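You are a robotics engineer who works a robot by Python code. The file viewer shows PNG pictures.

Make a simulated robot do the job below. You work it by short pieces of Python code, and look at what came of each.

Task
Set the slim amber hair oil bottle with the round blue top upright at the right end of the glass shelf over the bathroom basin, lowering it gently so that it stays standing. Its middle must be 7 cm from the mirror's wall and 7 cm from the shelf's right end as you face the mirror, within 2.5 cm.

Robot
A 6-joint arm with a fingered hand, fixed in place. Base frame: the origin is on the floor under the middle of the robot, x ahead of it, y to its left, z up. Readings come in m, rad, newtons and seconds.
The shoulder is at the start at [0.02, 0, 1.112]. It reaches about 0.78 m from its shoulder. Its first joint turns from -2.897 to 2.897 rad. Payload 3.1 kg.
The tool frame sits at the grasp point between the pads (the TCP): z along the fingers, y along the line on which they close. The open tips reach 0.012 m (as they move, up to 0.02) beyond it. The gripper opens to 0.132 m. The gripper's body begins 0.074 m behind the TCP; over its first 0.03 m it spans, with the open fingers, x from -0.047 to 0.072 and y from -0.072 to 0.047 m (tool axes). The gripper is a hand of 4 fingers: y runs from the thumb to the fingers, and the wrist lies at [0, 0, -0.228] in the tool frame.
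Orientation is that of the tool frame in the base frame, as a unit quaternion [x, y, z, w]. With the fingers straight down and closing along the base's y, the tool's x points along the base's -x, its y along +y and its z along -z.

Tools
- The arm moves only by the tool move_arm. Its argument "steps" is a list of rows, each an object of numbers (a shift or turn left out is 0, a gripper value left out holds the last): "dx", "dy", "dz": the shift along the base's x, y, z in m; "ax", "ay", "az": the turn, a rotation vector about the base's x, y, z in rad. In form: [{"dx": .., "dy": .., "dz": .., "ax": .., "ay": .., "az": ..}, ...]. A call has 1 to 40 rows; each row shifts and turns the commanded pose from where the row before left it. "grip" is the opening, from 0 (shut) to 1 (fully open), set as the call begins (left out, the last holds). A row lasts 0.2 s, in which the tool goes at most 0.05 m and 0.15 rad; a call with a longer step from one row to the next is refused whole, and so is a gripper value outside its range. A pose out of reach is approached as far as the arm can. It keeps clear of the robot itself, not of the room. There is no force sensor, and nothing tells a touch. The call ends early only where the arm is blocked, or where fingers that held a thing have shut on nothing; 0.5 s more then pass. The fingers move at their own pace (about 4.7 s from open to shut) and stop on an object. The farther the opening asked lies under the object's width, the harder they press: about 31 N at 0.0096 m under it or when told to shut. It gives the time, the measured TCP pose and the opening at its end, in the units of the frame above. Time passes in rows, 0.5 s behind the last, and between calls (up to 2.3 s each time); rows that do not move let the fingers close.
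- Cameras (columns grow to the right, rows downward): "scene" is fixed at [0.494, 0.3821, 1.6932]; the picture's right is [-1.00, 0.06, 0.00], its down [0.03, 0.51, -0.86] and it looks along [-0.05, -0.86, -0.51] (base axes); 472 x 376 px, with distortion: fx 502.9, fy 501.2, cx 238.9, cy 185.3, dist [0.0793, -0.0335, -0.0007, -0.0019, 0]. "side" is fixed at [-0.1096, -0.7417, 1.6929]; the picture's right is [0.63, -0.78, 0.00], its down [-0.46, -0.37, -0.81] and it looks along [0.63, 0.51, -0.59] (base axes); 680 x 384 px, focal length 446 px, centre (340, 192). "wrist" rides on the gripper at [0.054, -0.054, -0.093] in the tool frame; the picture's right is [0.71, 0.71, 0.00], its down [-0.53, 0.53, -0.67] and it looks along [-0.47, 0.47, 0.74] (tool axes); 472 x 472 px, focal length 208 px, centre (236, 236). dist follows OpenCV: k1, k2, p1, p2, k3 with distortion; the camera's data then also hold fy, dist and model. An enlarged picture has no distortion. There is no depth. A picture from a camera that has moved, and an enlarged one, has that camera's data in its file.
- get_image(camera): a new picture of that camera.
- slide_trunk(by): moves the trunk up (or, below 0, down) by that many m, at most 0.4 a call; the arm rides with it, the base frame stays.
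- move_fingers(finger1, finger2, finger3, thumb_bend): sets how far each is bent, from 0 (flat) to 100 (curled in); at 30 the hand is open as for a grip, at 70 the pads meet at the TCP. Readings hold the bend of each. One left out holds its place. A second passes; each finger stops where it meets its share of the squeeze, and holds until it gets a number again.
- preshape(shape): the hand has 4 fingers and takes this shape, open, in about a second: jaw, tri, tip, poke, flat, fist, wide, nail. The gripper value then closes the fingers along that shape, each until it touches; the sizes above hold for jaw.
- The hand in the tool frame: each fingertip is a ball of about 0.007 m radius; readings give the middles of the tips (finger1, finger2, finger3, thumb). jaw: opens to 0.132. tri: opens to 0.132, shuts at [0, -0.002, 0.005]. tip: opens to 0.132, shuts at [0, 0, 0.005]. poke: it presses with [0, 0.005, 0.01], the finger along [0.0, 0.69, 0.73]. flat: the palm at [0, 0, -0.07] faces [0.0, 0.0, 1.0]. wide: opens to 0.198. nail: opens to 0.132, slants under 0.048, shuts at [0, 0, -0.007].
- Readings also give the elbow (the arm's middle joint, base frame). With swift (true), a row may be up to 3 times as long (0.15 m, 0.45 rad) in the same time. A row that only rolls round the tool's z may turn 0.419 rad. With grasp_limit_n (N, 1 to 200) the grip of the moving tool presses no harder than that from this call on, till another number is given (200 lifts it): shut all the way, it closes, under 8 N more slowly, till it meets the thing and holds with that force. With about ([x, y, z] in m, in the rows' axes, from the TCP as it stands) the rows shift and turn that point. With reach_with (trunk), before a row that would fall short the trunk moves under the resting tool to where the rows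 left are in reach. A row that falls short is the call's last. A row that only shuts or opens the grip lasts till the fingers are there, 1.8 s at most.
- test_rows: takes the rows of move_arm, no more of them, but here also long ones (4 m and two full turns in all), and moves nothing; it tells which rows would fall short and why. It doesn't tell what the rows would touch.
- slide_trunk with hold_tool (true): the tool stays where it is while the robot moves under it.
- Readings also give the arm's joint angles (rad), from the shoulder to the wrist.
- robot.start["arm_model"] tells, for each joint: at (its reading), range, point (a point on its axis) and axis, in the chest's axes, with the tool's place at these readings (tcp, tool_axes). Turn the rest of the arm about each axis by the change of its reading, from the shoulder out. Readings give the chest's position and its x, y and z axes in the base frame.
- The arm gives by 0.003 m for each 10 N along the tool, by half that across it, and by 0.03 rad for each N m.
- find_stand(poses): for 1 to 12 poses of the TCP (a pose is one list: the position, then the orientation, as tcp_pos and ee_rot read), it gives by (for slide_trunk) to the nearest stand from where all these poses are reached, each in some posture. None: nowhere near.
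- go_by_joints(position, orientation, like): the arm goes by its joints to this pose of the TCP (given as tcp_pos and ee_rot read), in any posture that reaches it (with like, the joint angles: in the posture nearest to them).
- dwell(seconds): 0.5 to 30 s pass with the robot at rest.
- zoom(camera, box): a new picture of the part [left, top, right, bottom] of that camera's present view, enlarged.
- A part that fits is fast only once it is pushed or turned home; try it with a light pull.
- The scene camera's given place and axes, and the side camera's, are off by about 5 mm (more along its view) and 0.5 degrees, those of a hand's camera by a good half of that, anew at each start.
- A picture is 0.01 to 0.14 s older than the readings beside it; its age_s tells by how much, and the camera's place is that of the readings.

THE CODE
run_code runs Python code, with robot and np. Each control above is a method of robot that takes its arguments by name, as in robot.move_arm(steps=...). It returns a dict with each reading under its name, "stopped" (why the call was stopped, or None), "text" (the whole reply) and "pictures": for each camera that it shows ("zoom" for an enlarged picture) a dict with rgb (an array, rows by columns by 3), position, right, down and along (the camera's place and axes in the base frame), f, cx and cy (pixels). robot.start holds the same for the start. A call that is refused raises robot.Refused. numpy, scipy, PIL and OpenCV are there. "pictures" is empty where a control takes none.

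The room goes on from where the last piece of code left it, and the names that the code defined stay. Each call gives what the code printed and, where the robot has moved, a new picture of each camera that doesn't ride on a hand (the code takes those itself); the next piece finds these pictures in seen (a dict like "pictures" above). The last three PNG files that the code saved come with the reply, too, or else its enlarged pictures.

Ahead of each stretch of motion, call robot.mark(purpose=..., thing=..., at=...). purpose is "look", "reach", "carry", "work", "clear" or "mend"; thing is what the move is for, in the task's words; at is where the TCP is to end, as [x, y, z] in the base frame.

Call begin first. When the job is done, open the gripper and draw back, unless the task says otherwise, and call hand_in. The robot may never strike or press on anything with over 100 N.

Request:
begin()

```text
The code runs in /workdir/runs/start0.
t: 0.0
tcp_pos: [0.1703, -0.3192, 1.277]
ee_rot: [0.0, 1.0, 0.0, 0.0]
width: 0.1318
shape: jaw
bend: [30.0, 30.0, 30.0, 30.0]
fingertips: [[0.0721, 0.0002, 0.0047], [0.0003, 0.0725, 0.0048], [-0.0719, 0.0003, 0.0048], [0.0001, -0.0731, 0.0049]]
joint angles: [1.133, 0.328, 0.0, 0.806, 0.0, 2.007, -2.704]
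elbow: [0.0709, -0.1066, 1.3617]
trunk travel left (down, up): [-0.237, 0.149]
chest position: [0.0001, -0.001, 1.1112]
chest axes: [[1.0, 0.0, -0.0005], [0.0, 1.0, 0.0001], [0.0005, -0.0001, 1.0]]
at 0 s; pictures: scene, side
```

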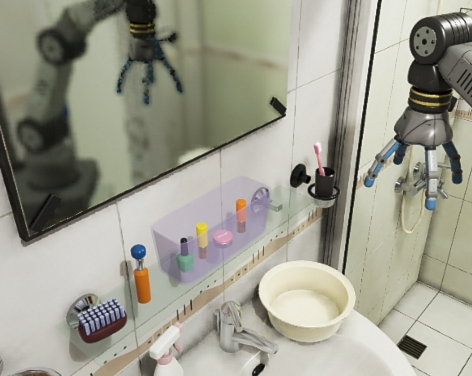

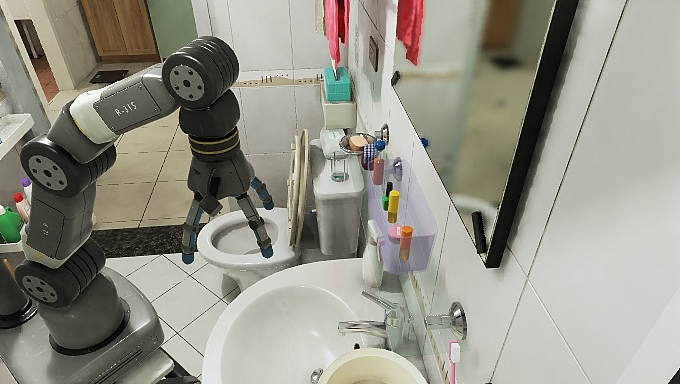

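```python
import numpy as np, json
from PIL import Image
print({k:v for k,v in robot.start.items() if k not in('pictures',)})
def save(p,name,s=1):
    im=Image.fromarray(np.asarray(p['rgb']).astype(np.uint8))
    if s!=1: im=im.resize((int(im.width*s),int(im.height*s)),Image.LANCZOS)
    im.save(name)
for c in ['scene','side','wrist']:
    r=robot.get_image(camera=c); p=r['pictures'][c]
    print(c,{k:v for k,v in p.items() if k!='rgb'})
    globals()['P0_'+c]=p
    save(p,c+'.png',2)
```

```text
{'stopped': None, 'text': 't: 0.0\ntcp_pos: [0.1703, -0.3192, 1.277]\nee_rot: [0.0, 1.0, 0.0, 0.0]\nwidth: 0.1318\nshape: jaw\nbend: [30.0, 30.0, 30.0, 30.0]\nfingertips: [[0.0721, 0.0002, 0.0047], [0.0003, 0.0725, 0.0048], [-0.0719, 0.0003, 0.0048], [0.0001, -0.0731, 0.0049]]\njoint angles: [1.133, 0.328, 0.0, 0.806, 0.0, 2.007, -2.704]\nelbow: [0.0709, -0.1066, 1.3617]\ntrunk travel left (down, up): [-0.237, 0.149]\nchest position: [0.0001, -0.001, 1.1112]\nchest axes: [[1.0, 0.0, -0.0005], [0.0, 1.0, 0.0001], [0.0005, -0.0001, 1.0]]', 't': 0.0, 'tcp_pos': [0.1703, -0.3192, 1.277], 'ee_rot': [0.0, 1.0, 0.0, 0.0], 'width': 0.1318, 'shape': 'jaw', 'bend': [30.0, 30.0, 30.0, 30.0], 'fingertips': [[0.0721, 0.0002, 0.0047], [0.0003, 0.0725, 0.0048], [-0.0719, 0.0003, 0.0048], [0.0001, -0.0731, 0.0049]], 'joint angles': [1.133, 0.328, 0.0, 0.806, 0.0, 2.007, -2.704], 'elbow': [0.0709, -0.1066, 1.3617], 'trunk travel left (down, up)': [-0.237, 0.149], 'chest position': [0.0001, -0.001, 1.1112], 'chest axes': [[1.0, 0.0, -0.0005], [0.0, 1.0, 0.0001], [0.0005, -0.0001, 1.0]], 'arm_model': {'at': [1.13307, 0.3283, 0.0, 0.80652, 0.0, 2.00678, -2.70369], 'range': [[-2.86234, 2.86234], [-1.46608, 2.05949], [0.0, 0.0], [0.03491, 2.56563], [-2.86234, 2.86234], [-2.00713, 2.00713], [-3.00197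, 3.00197]], 'point': [[0.0195, 0.0001, -0.1504], [0.0195, 0.0001, 0.0007], [0.0307, -0.024, 0.0787], [0.0704, -0.1089, 0.2499], [0.0976, -0.1671, 0.3169], [0.1682, -0.318, 0.3946], [0.1682, -0.318, 0.3246]], 'axis': [[0.0005, -0.0001, -1.0], [0.9057, 0.4239, 0.0004], [0.0, 0.0, 0.0], [0.9057, 0.4239, 0.0004], [0.384, -0.8209, 0.4226], [0.9057, 0.4239, 0.0004], [0.0005, -0.0001, -1.0]], 'slides': [False, False, False, False, False, False, False], 'tcp': [0.1683, -0.318, 0.1667], 'tool_axes': [[-1.0, 0.0001, -0.0005], [0.0001, 1.0, -0.0001], [0.0005, -0.0001, -1.0]]}}
scene {'position': array([0.494 , 0.3821, 1.6932]), 'right': array([-0.9984,  0.056 ,  0.    ]), 'down': array([ 0.0286,  0.5098, -0.8598]), 'along': array([-0.0482, -0.8585, -0.5106]), 'f': 502.9, 'cx': 238.9, 'cy': 185.3, 'fy': 501.2, 'dist': array([ 0.0793, -0.0335, -0.0007, -0.0019,  0.    ]), 'model': 'radial', 'age_s': 0.111}
side {'position': array([-0.1096, -0.7417,  1.6929]), 'right': array([ 0.6282, -0.778 ,  0.    ]), 'down': array([-0.4603, -0.3717, -0.8062]), 'along': array([ 0.6273,  0.5065, -0.5916]), 'f': 445.6, 'cx': 340.0, 'cy': 192.0, 'age_s': 0.063}
wrist {'position': array([ 0.1156, -0.3718,  1.369 ]), 'right': array([-7.069e-01,  7.073e-01,  4.000e-04]), 'down': array([0.5267, 0.526 , 0.6677]), 'along': array([ 0.472 ,  0.4723, -0.7444]), 'f': 208.2, 'cx': 236.0, 'cy': 236.0, 'age_s': 0.046}
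at 0 s; pictures: scene.png, side.png, wrist.png
```

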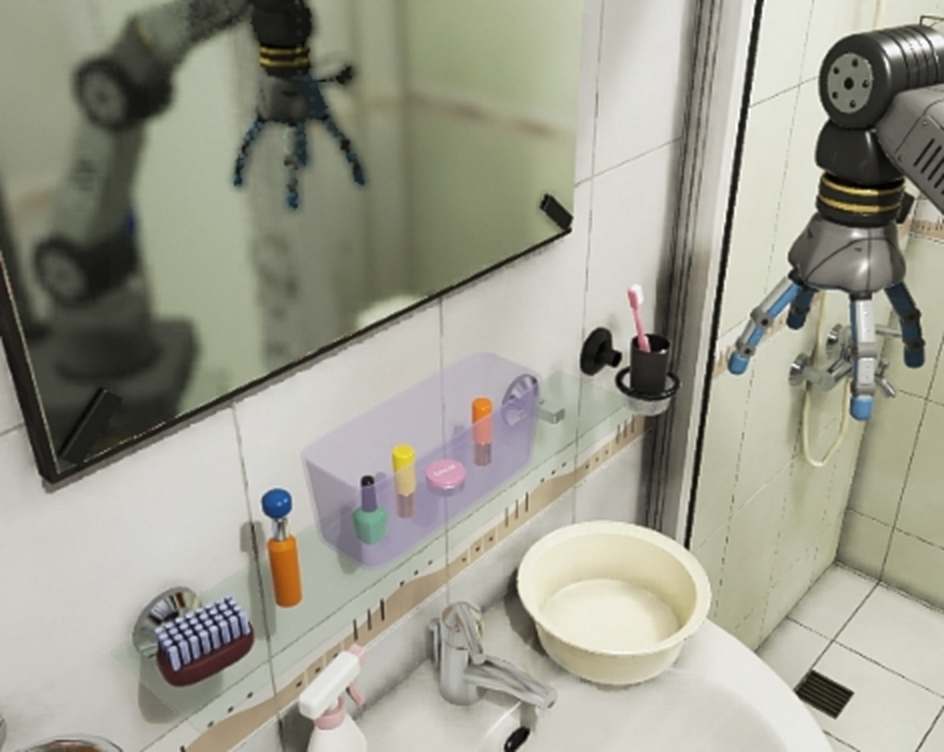

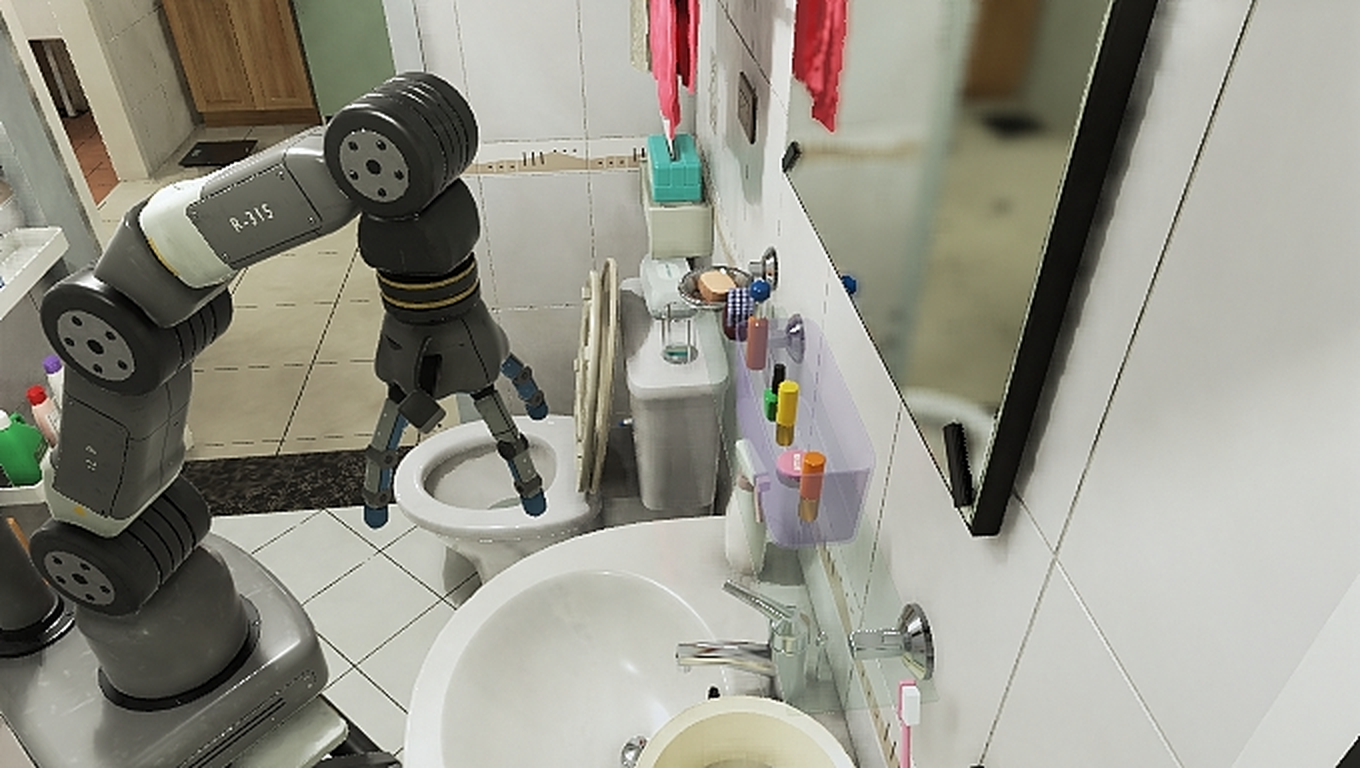

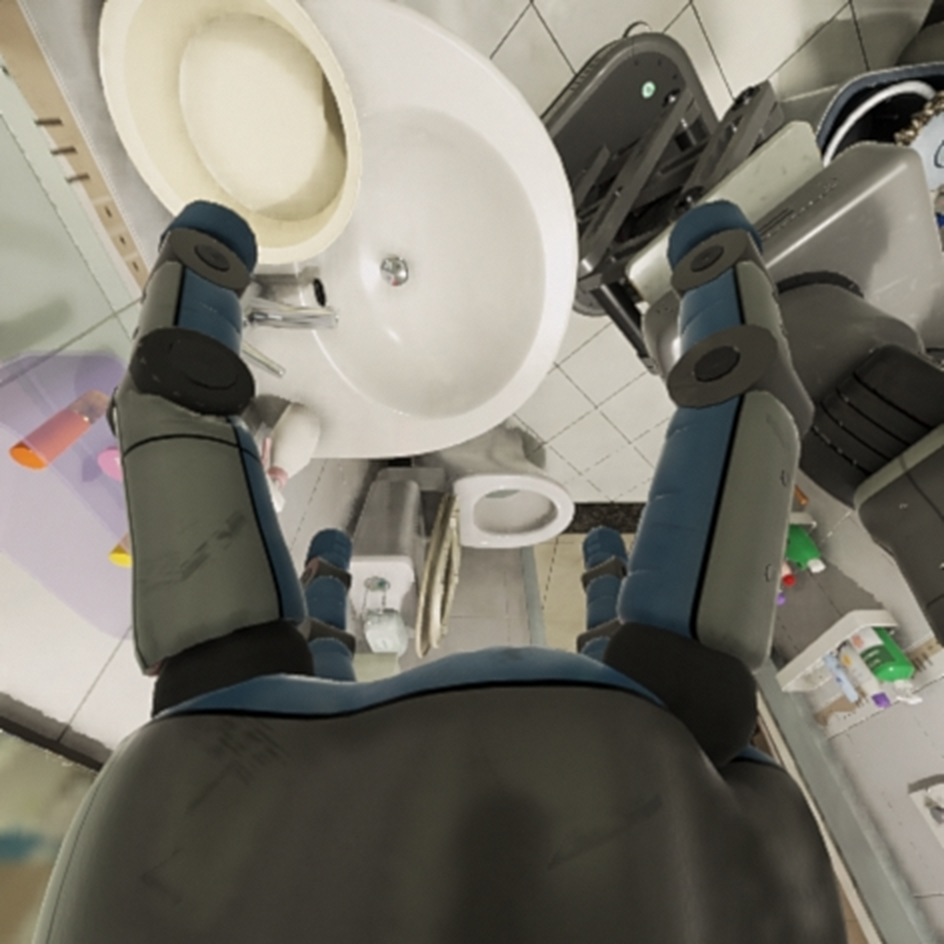

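```python
Z={}
def zoom(name,cam,box):
    r=robot.zoom(camera=cam,box=box); p=r['pictures']['zoom']; Z[name]=p
    print(name,p['rgb'].shape,{k:v for k,v in p.items() if k!='rgb'})
    save(p,name+'.png')
    return p
zoom('sc_b','scene',[100,230,180,310])
zoom('sc_r','scene',[240,140,350,250])
zoom('si_r','side',[390,280,494,384])
```

```text
sc_b (376, 472, 3) {'position': array([0.494 , 0.3821, 1.6932]), 'right': array([-0.9984,  0.056 ,  0.    ]), 'down': array([ 0.0286,  0.5098, -0.8598]), 'along': array([-0.0482, -0.8585, -0.5106]), 'f': 2367.6, 'cx': 698.0, 'cy': -209.7, 'age_s': 0.111}
sc_r (376, 472, 3) {'position': array([0.494 , 0.3821, 1.6932]), 'right': array([-0.9984,  0.056 ,  0.    ]), 'down': array([ 0.0286,  0.5098, -0.8598]), 'along': array([-0.0482, -0.8585, -0.5106]), 'f': 1716.3, 'cx': 44.9, 'cy': 154.9, 'age_s': 0.111}
si_r (384, 680, 3) {'position': array([-0.1096, -0.7417,  1.6929]), 'right': array([ 0.6282, -0.778 ,  0.    ]), 'down': array([-0.4603, -0.3717, -0.8062]), 'along': array([ 0.6273,  0.5065, -0.5916]), 'f': 1645.4, 'cx': -36.6, 'cy': -324.9, 'age_s': 0.063}
at 0 s; pictures: sc_b.png, sc_r.png, si_r.png
```

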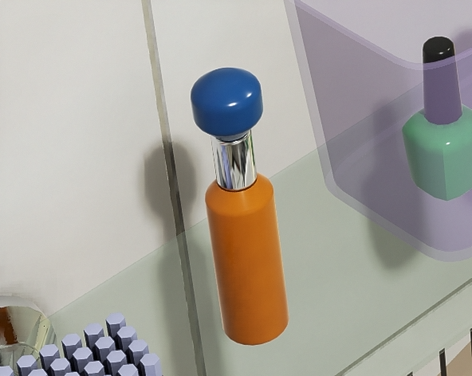

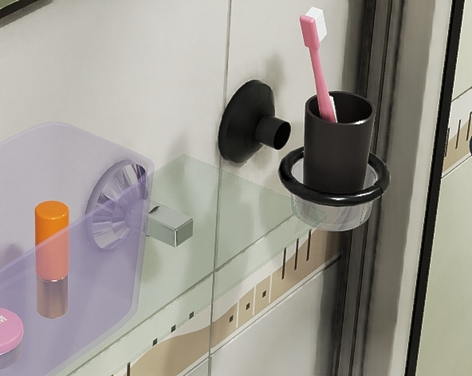

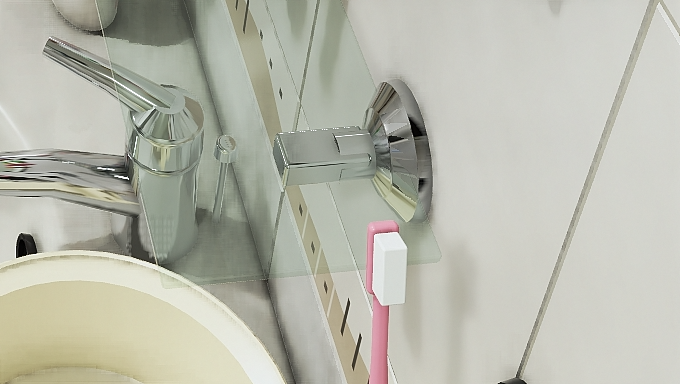

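```python
def zoom(name,cam,box,s=2):
    r=robot.zoom(camera=cam,box=box); p=r['pictures']['zoom']; Z[name]=p
    print(name,p['rgb'].shape,{k:v for k,v in p.items() if k in('f','cx','cy')})
    save(p,name+'.png',s)
    return p
zoom('sc_r2','scene',[260,170,338,232])
zoom('si_r2','side',[380,300,493,364])
zoom('si_b','side',[330,130,443,194])
```

```text
sc_r2 (376, 472, 3) {'f': 3043.1, 'cx': -127.3, 'cy': 92.6}
si_r2 (384, 680, 3) {'f': 2673.7, 'cx': -239.0, 'cy': -648.0}
si_b (384, 680, 3) {'f': 2673.7, 'cx': 61.0, 'cy': 372.0}
at 0 s; pictures: sc_r2.png, si_r2.png, si_b.png
```

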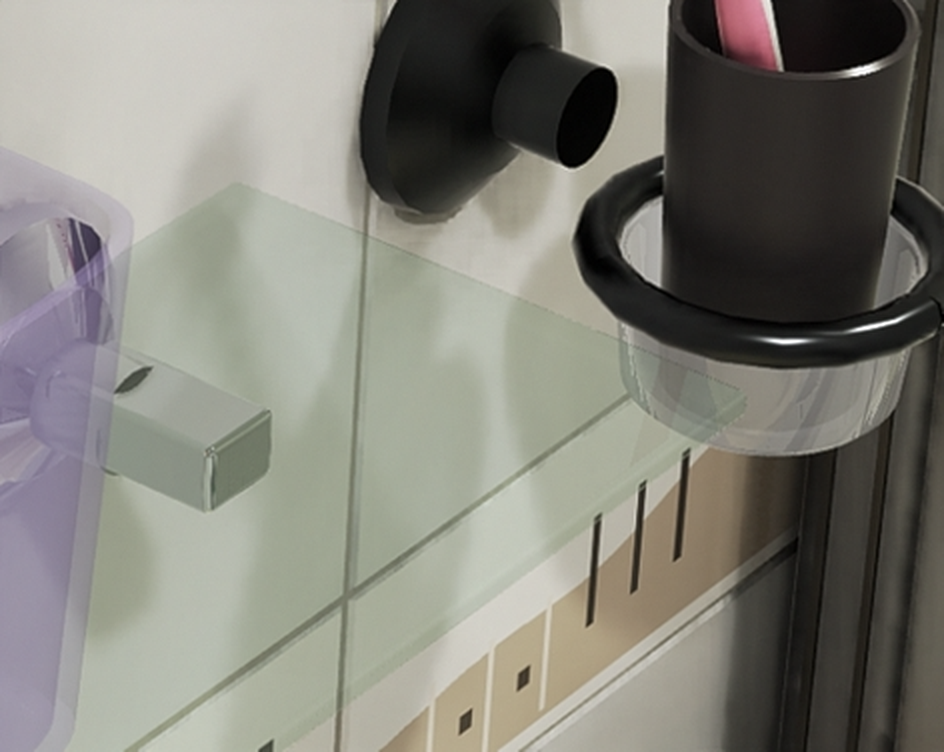

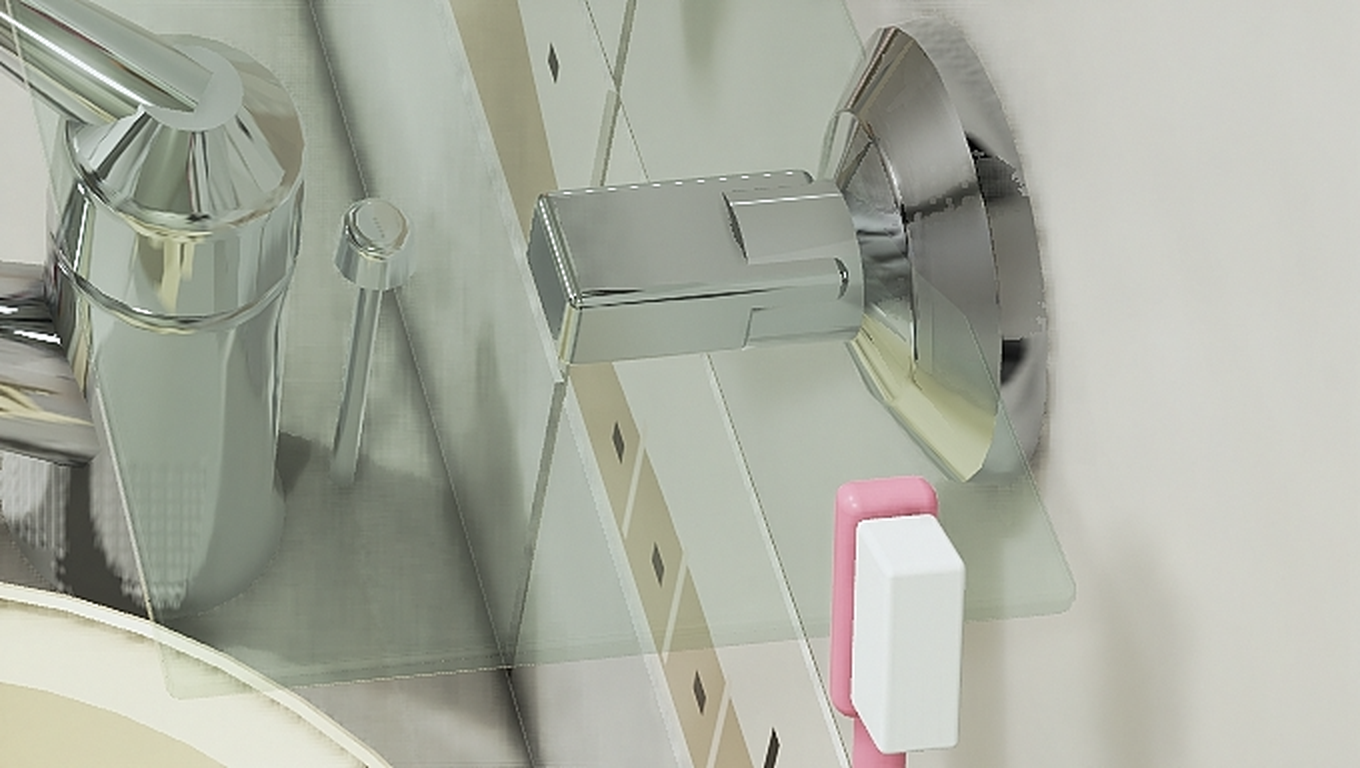

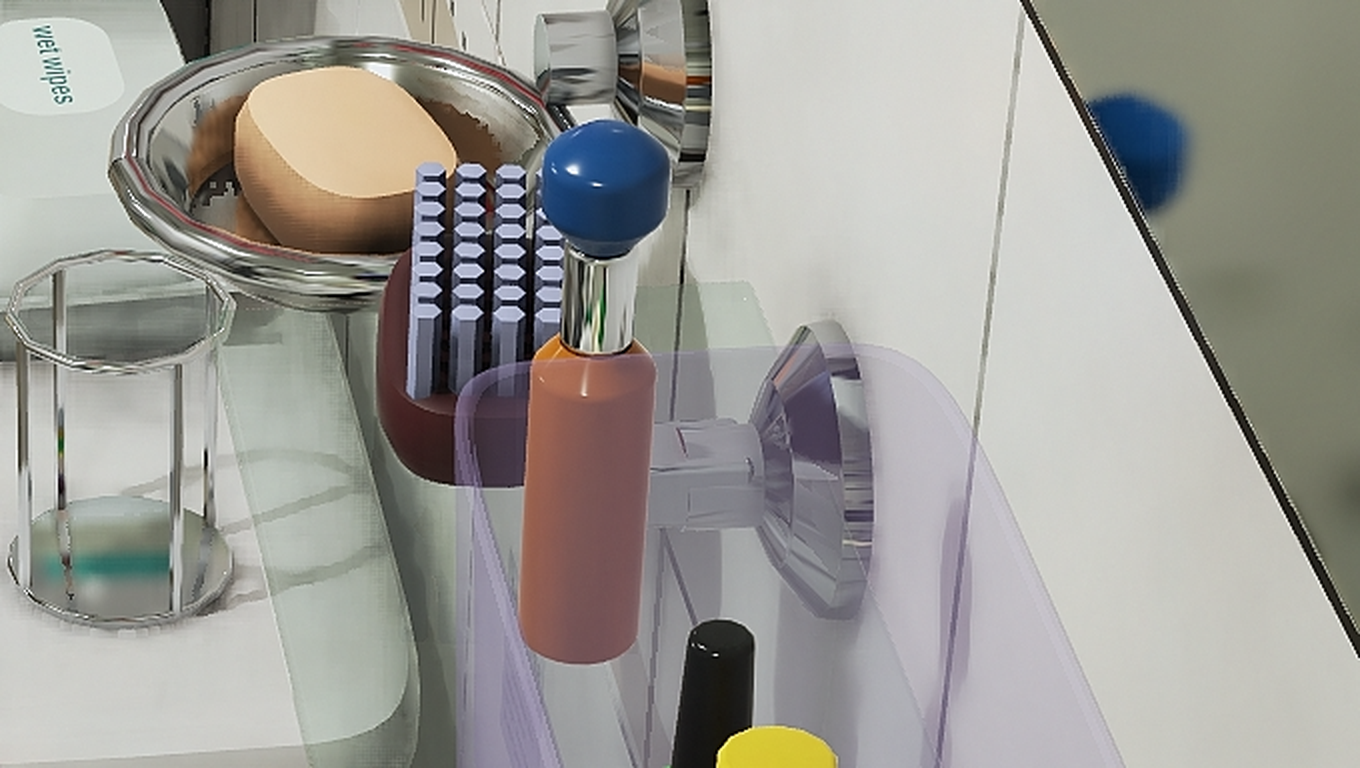

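```python
import cv2
def ray(p,u,v):
    if 'dist' in p:
        K=np.array([[p['f'],0,p['cx']],[0,p['fy'],p['cy']],[0,0,1]])
        x,y=cv2.undistortPoints(np.array([[[u,v]]],float),K,np.array(p['dist']))[0,0]
    else:
        x=(u-p['cx'])/p['f']; y=(v-p['cy'])/p['f']
    d=np.array(p['along'])+x*np.array(p['right'])+y*np.array(p['down'])
    return np.array(p['position']),d/np.linalg.norm(d)
def tri(*rs):
    A=np.zeros((3,3));b=np.zeros(3)
    for o,d in rs:
        M=np.eye(3)-np.outer(d,d);A+=M;b+=M@o
    X=np.linalg.solve(A,b)
    return X,[float(np.linalg.norm(np.cross(X-o,d))) for o,d in rs]
def proj(p,X):
    d=np.array(X)-p['position']; z=d@p['along']; x=d@p['right']/z; y=d@p['down']/z
    if 'dist' in p:
        k1,k2,p1,p2,k3=p['dist']; r2=x*x+y*y; s=1+k1*r2+k2*r2*r2
        x,y=x*s+2*p1*x*y+p2*(r2+2*x*x), y*s+p1*(r2+2*y*y)+2*p2*x*y
        return np.array([p['cx']+p['f']*x,p['cy']+p['fy']*y])
    return np.array([p['cx']+p['f']*x,p['cy']+p['f']*y])
def zr(n,u,v,s=2): return ray(Z[n],u/s,v/s)
def onz(r,z):
    o,d=r; return o+d*(z-o[2])/d[2]
np.set_printoptions(precision=4,suppress=True)
print('back right',tri(zr('sc_r2',238,181),zr('si_r2',1079,593)))
print('front right',tri(zr('sc_r2',748,392),zr('si_r2',177,686)))
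print('ball',tri(zr('sc_b',227,102,1),zr('si_b',606,185)))
print('neck base',tri(zr('sc_b',238,181,1),zr('si_b',596,342)))
print('bottle base',tri(zr('sc_b',256,324,1),zr('si_b',579,632)))
print('bracket tip top R',tri(zr('sc_r2',270,410),zr('si_r2',574,300)))
print('bracket tip top L',tri(zr('sc_r2',209,450),zr('si_r2',541,196)))
zoom('sc_l','scene',[45,280,150,364])
zoom('sc_m','scene',[250,85,355,169])
zoom('si_m','side',[420,200,560,280])
```

```text
back right (array([ 0.34  , -0.6384,  1.0841]), [0.00018515372302394418, 0.0001851537230241123])
front right (array([ 0.2552, -0.5551,  1.0849]), [0.00036233637548718285, 0.0003623363754871328])
ball (array([ 0.6192, -0.2687,  1.1876]), [0.0003209180393680134, 0.0003209180393683204])
neck base (array([ 0.6191, -0.2686,  1.1531]), [0.0005695662176648513, 0.0005695662176647471])
bottle base (array([ 0.6192, -0.2687,  1.0858]), [0.0005598950563285822, 0.0005598950563284736])
bracket tip top R (array([ 0.3431, -0.5629,  1.0791]), [0.00018502371342992278, 0.00018502371342993338])
bracket tip top L (array([ 0.3559, -0.5504,  1.0788]), [0.00028723532566633824, 0.00028723532566611994])
sc_l (376, 472, 3) {'f': 2264.7, 'cx': 863.6, 'cy': -422.2}
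sc_m (376, 472, 3) {'f': 2253.9, 'cx': -48.4, 'cy': 449.3}
si_m (384, 680, 3) {'f': 2139.0, 'cx': -380.0, 'cy': -38.4}
at 0 s; pictures: sc_l.png, sc_m.png, si_m.png
```

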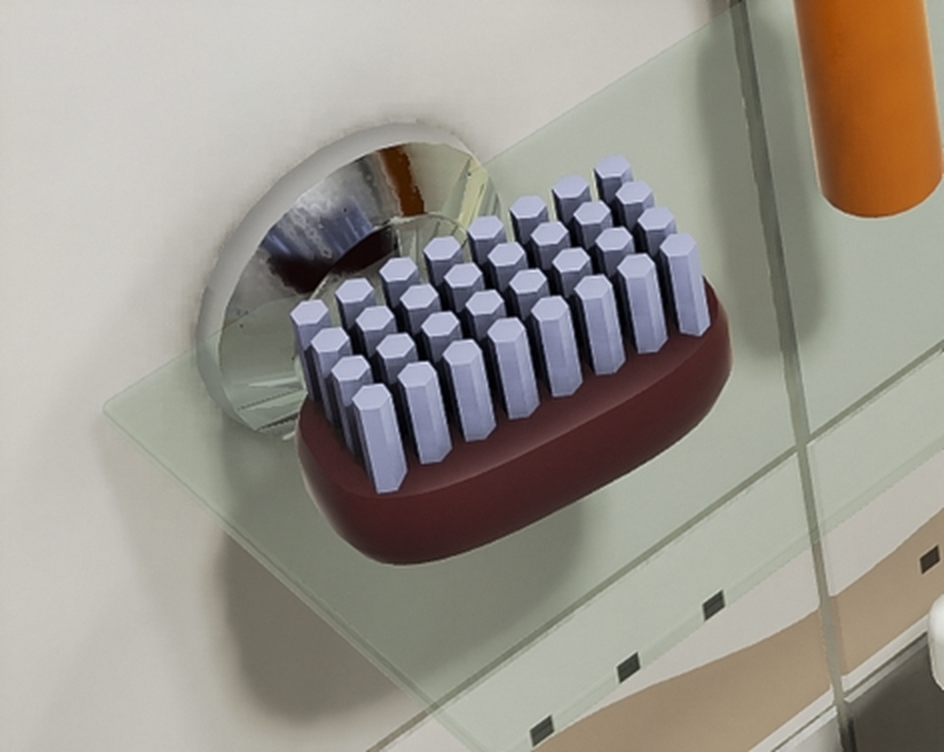

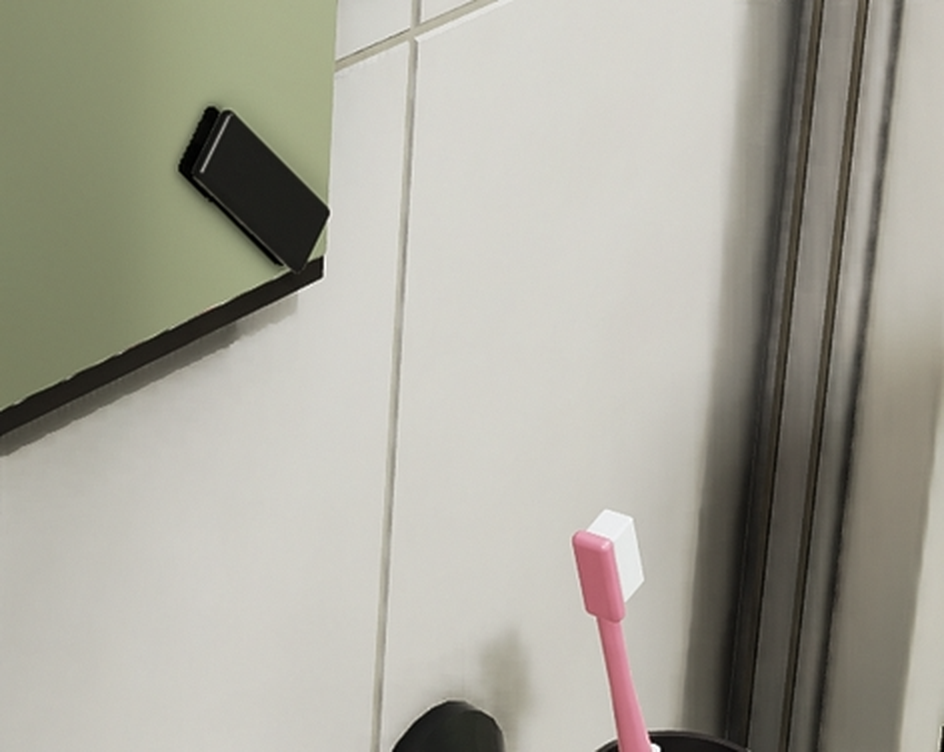

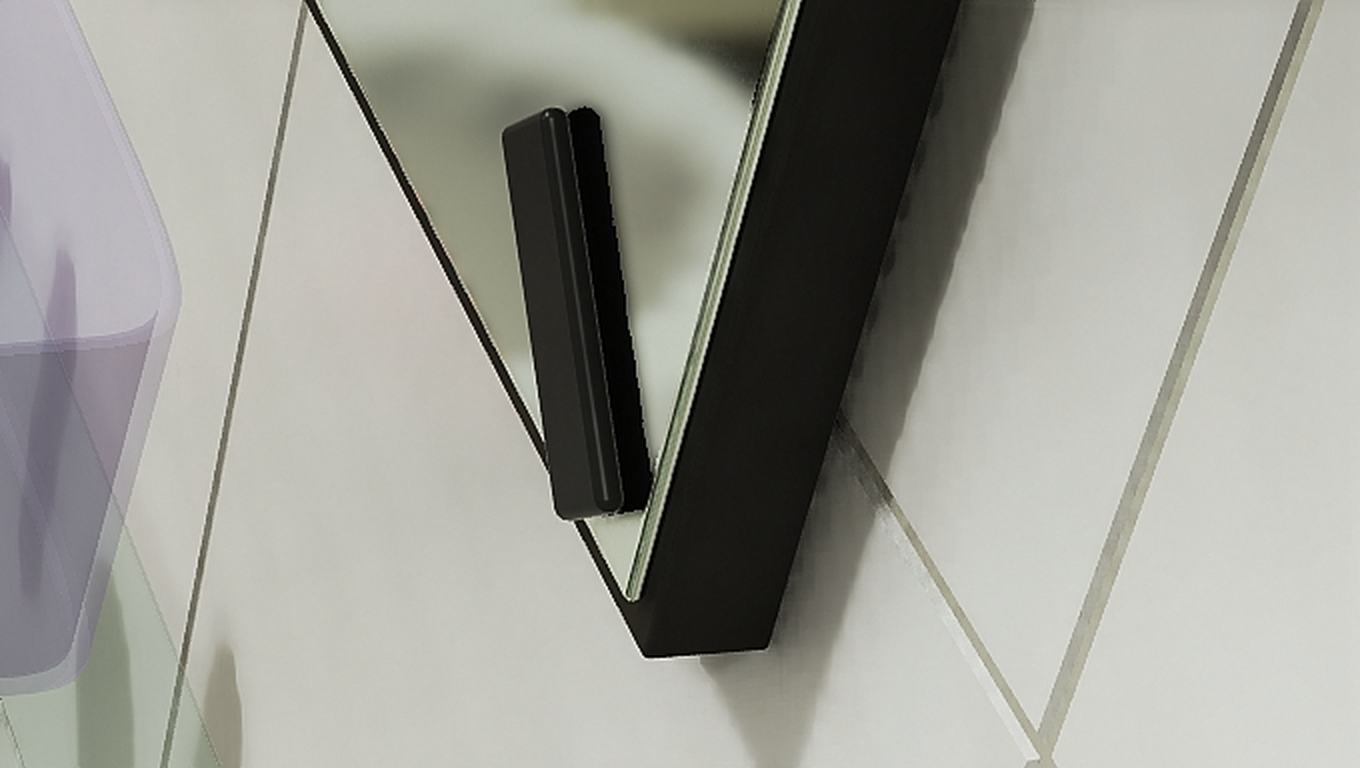

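```python
BR=tri(zr('sc_r2',238,181),zr('si_r2',1079,593))[0]
FR=tri(zr('sc_r2',748,392),zr('si_r2',177,686))[0]
BL,e=tri(zr('sc_l',101,404),zr('si_b',750,281));print('BL',BL,e)
a=BL-BR;print(np.linalg.norm(a),np.degrees(np.arctan2(a[1],a[0])))
a[2]=0;a/=np.linalg.norm(a)      # along the shelf, to the left
n=np.array([-a[1],a[0],0])   # out of the wall
print(a,n,np.degrees(np.arctan2(*(FR-BR)[1::-1])))
def S(X): d=np.array(X)-BR; return np.array([d@a,d@n,X[2]])
def W(s,o,z): X=BR+s*a+o*n; X[2]=z; return X
def T(name,*rs):
    X,e=tri(*rs); print(name,X,S(X),np.round(e,4)); return X
sc=P0_scene; si=P0_side
print('FR',S(FR))
ball=T('ball',zr('sc_b',227,102,1),zr('si_b',606,185))
T('mirror corner',zr('sc_m',323,277),zr('si_m',645,657))
T('tile cross',zr('sc_m',414,33),zr('si_m',1041,757))
T('tile cross low',zr('sc_r2',346,597),zr('si_r2',806,655))
T('brush top',zr('sc_m',594,538),zr('si_r2',885,490))
T('brush white',zr('sc_m',612,522),zr('si_r2',910,545))
T('mirror left',ray(sc,48/2,482/2),ray(si,784/2,176/2))
T('orange lipstick top',ray(sc,482/2,403/2),ray(si,813/2,458/2))
T('bracket',zr('sc_r2',270,410),zr('si_r2',574,300))
zoom('sc_t','scene',[140,160,300,290])
zoom('si_t','side',[340,150,460,280])
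zoom('si_c','side',[400,264,600,384])
```

```text
BL [ 0.7538 -0.2199  1.0841] [0.0006558293582521185, 0.0006558293582519895]
0.5884965033254094 45.320135037542464
[0.7031 0.711  0.    ] [-0.711   0.7031  0.    ] 135.53709116799914
FR [-0.0005  0.1189  1.0849]
ball [ 0.6192 -0.2687  1.1876] [0.4592 0.0614 1.1876] [0.0003 0.0003]
mirror corner [ 0.3348 -0.6314  1.263 ] [0.0013 0.0086 1.263 ] [0.0001 0.0001]
tile cross [ 0.3064 -0.6865  1.3046] [-0.0579 -0.0099  1.3046] [0. 0.]
tile cross low [ 0.3341 -0.5973  1.0244] [0.0251 0.0331 1.0244] [0.0156 0.0156]
brush top [ 0.2616 -0.634   1.189 ] [-0.052   0.0588  1.189 ] [0.0003 0.0003]
brush white [ 0.256  -0.6397  1.1905] [-0.06    0.0588  1.1905] [0.0003 0.0003]
mirror left [ 0.7586 -0.2035  1.2621] [0.6035 0.0082 1.2621] [0.0025 0.0025]
orange lipstick top [ 0.4429 -0.4509  1.1603] [0.2056 0.0586 1.1603] [0.0002 0.0002]
bracket [ 0.3431 -0.5629  1.0791] [0.0558 0.0509 1.0791] [0.0002 0.0002]
sc_t (376, 472, 3) {'f': 1454.6, 'cx': 290.0, 'cy': 73.4}
si_t (384, 680, 3) {'f': 1316.3, 'cx': 162.8, 'cy': 124.1}
si_c (384, 680, 3) {'f': 1426.0, 'cx': -172.0, 'cy': -230.4}
at 0 s; pictures: sc_t.png, si_t.png, si_c.png
```

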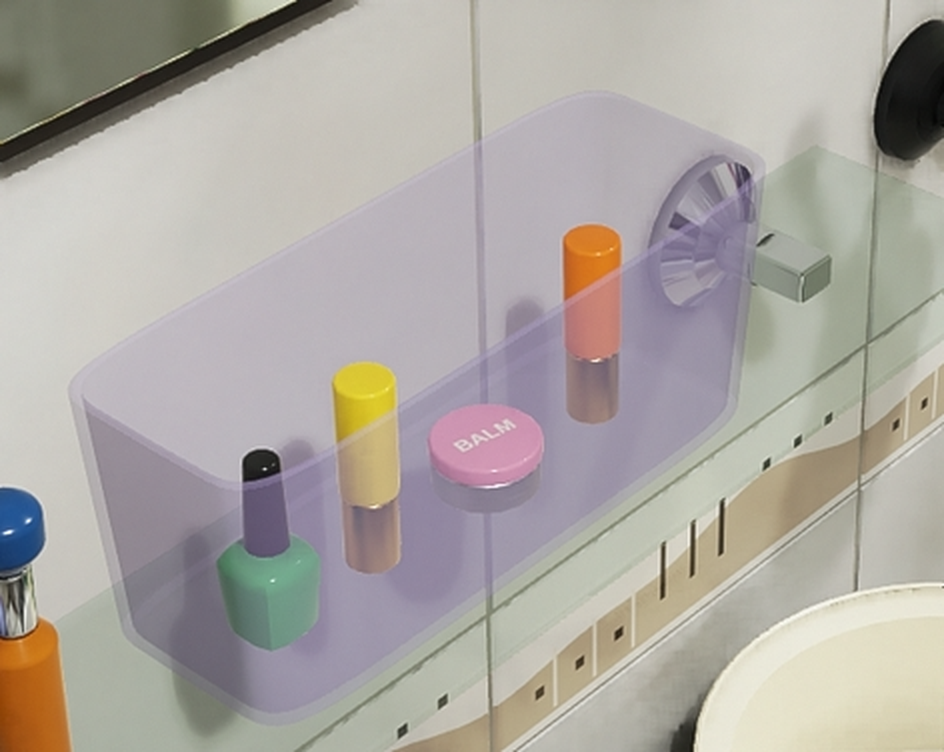

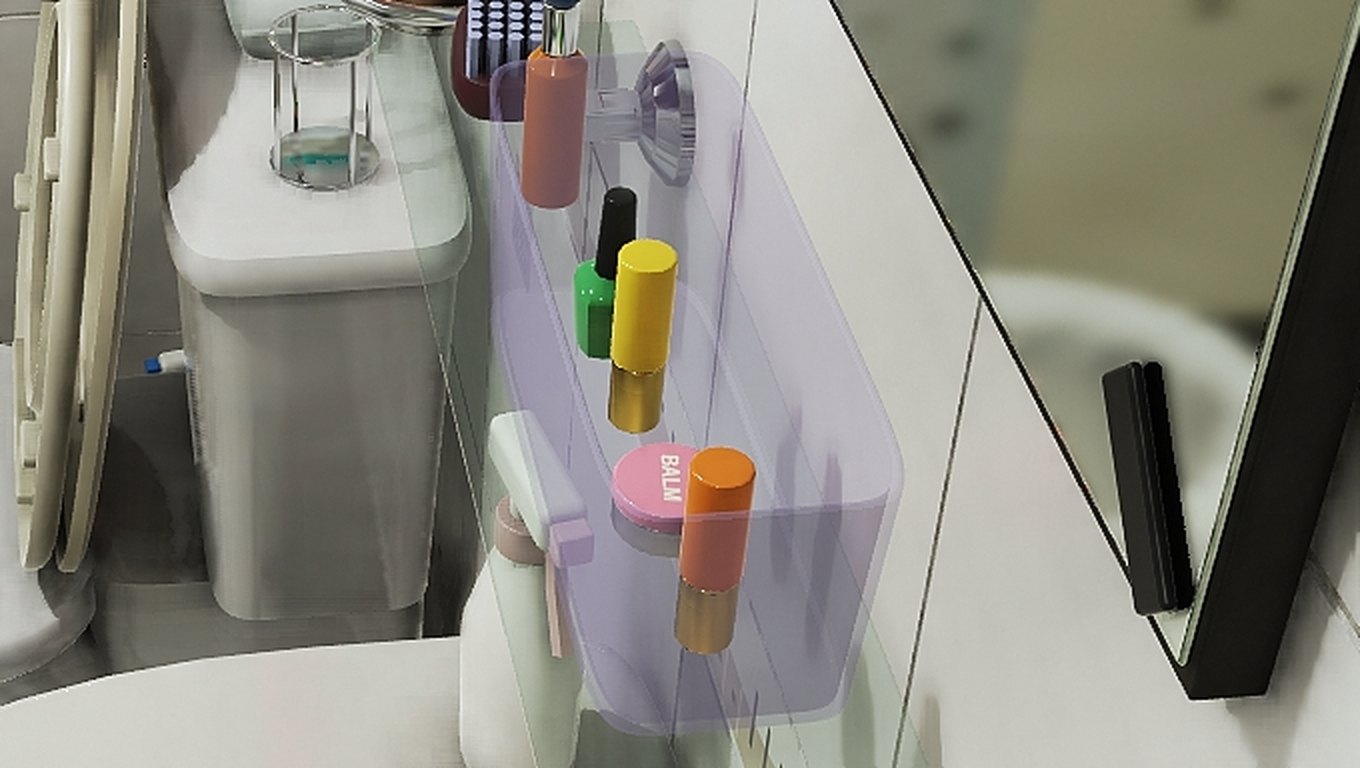

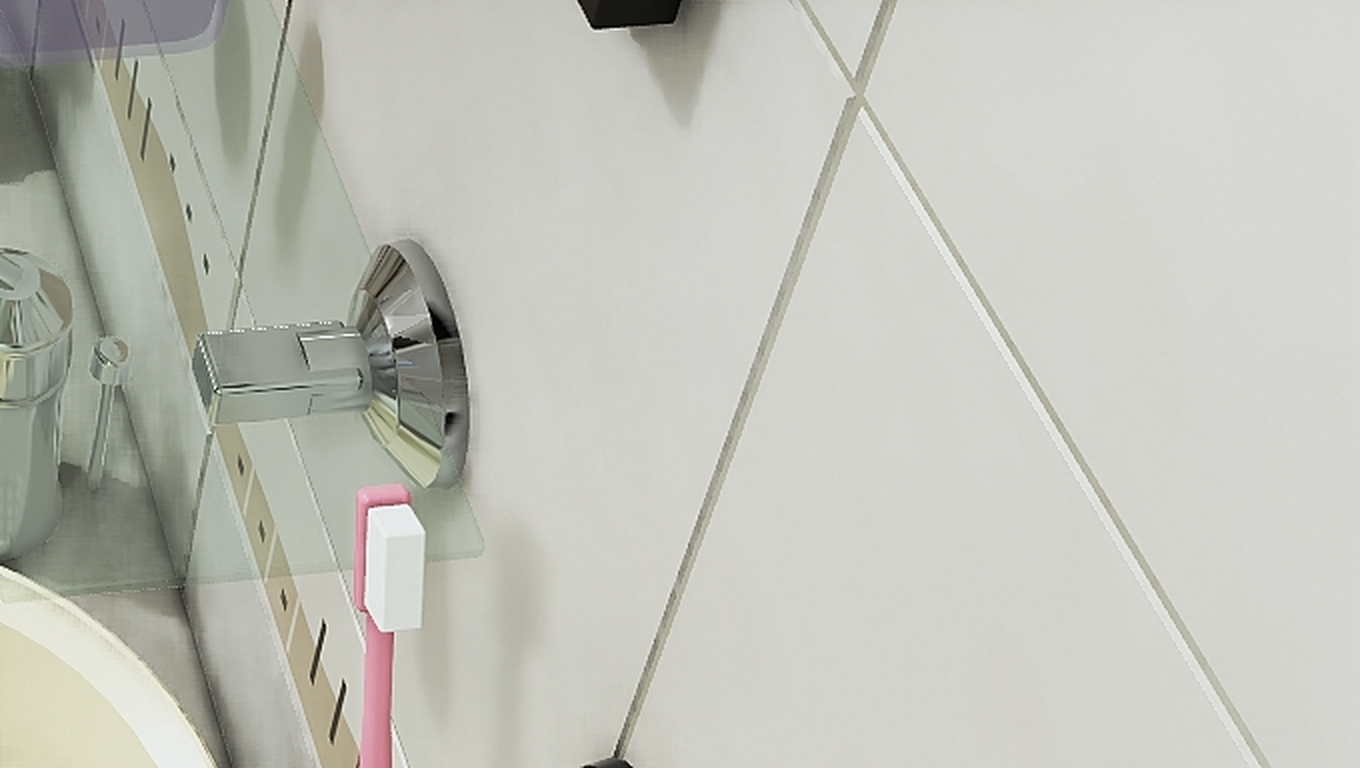

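```python
def ono(r,o_):
    o,d=r; t=(o_-(o-BR)@n)/(d@n); return o+d*t
def ons(r,s_):
    o,d=r; t=(s_-(o-BR)@a)/(d@a); return o+d*t
T('tile cross low mid',zr('sc_t',491,611),zr('si_r2',617,91))
T('tile bottom mid',zr('sc_t',493,740),zr('si_r2',563,378))
print('mirror back corner',S(onz(zr('si_m',768,648),1.263)))
# tray
for z in [1.16,1.17,1.18]:
    print(z,'scene',[S(onz(zr('sc_t',*q),z))[:2] for q in [(70,385),(598,91),(765,160),(235,490)]])
    print(z,'side',[S(onz(zr('si_t',*q),z))[:2] for q in [(730,65),(895,490),(630,510),(497,70)]])
print('tray bottom',[S(onz(zr('sc_t',*q),1.0845))[:2] for q in [(125,640),(280,725),(738,410)]],[S(onz(zr('si_t',*q),1.0845))[:2] for q in [(835,715),(620,730)]])
# nail brush
T('bristle',zr('sc_l',679,243),zr('si_b',426,313))
T('bristle far',zr('sc_l',372,397),zr('si_b',430,171))
print('brush base',[S(onz(zr('sc_l',*q),1.10))[:2] for q in [(728,320),(380,497),(300,430)]])
# cup
for q in [(795,75),(665,20),(918,20),(575,245),(790,340),(770,455)]:
    print('cup',q,S(ono(zr('sc_r2',*q),0.06)))
# bottle
p=Z['sc_b']; 
for nm,w,z in [('ball',263-191,1.1876),('body',280-212,1.125),('neck',255-215,1.165)]:
    X=ball.copy();X[2]=z;print(nm,w/p['f']*((X-p['position'])@p['along']))
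p=Z['si_b']
for nm,w,z in [('ball',(670-542)/2,1.1876),('body',(648-525)/2,1.12),('neck',(635-563)/2,1.165)]:
    X=ball.copy();X[2]=z;print(nm,w/p['f']*((X-p['position'])@p['along']))
zoom('sc_b2','scene',[100,235,178,310])
zoom('sc_h','scene',[350,90,472,220])
zoom('si_h','side',[150,140,310,275])
```

```text
tile cross low mid [ 0.4792 -0.5095  0.9518] [ 0.1895 -0.0084  0.9518] [0.0003 0.0003]
tile bottom mid [ 0.477  -0.5125  0.8795] [ 0.1858 -0.0089  0.8795] [0.0028 0.0028]
mirror back corner [ 0.0011 -0.009   1.263 ]
1.16 scene [array([ 0.3778, -0.0096]), array([ 0.1262, -0.0084]), array([0.1243, 0.069 ]), array([0.3803, 0.0694])]
1.16 side [array([0.4314, 0.0011]), array([0.1893, 0.0079]), array([0.1894, 0.0898]), array([0.4377, 0.0892])]
1.17 scene [array([0.3864, 0.002 ]), array([0.1395, 0.0032]), array([0.1376, 0.0791]), array([0.3888, 0.0795])]
1.17 side [array([0.416 , 0.0057]), array([0.1784, 0.0124]), array([0.1785, 0.0927]), array([0.4222, 0.0922])]
1.18 scene [array([0.3949, 0.0136]), array([0.1528, 0.0148]), array([0.1509, 0.0892]), array([0.3973, 0.0896])]
1.18 side [array([0.4006, 0.0104]), array([0.1676, 0.0168]), array([0.1676, 0.0957]), array([0.4067, 0.0951])]
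tray bottom [array([0.3925, 0.0245]), array([0.3873, 0.0905]), array([0.1659, 0.0928])] [array([0.1698, 0.023 ]), array([0.171 , 0.0915])]
bristle [ 0.6445 -0.2113  1.1254] [0.5177 0.0838 1.1254] [0.0003 0.0003]
bristle far [ 0.691  -0.1781  1.1251] [0.574  0.0741 1.1251] [0.0003 0.0003]
brush base [array([0.5096, 0.0829]), array([0.5749, 0.0716]), array([0.5753, 0.0481])]
cup (795, 75) [-0.1062  0.06    1.0853]
cup (665, 20) [-0.0551  0.06    1.1193]
cup (918, 20) [-0.1536  0.06    1.0782]
cup (575, 245) [-0.0295  0.06    1.08  ]
cup (790, 340) [-0.115   0.06    1.0179]
cup (770, 455) [-0.1117  0.06    0.991 ]
ball 0.024658858327027175
body 0.02420694932552848
neck 0.01389432366932044
ball 0.023833702932954313
body 0.02382259188442138
neck 0.013586480250835906
sc_b2 (376, 472, 3) {'f': 2528.3, 'cx': 734.3, 'cy': -249.1}
sc_h (376, 472, 3) {'f': 1458.2, 'cx': -220.4, 'cy': 275.4}
si_h (384, 680, 3) {'f': 1267.5, 'cx': 652.9, 'cy': 147.9}
at 0 s; pictures: sc_b2.png, sc_h.png, si_h.png
```

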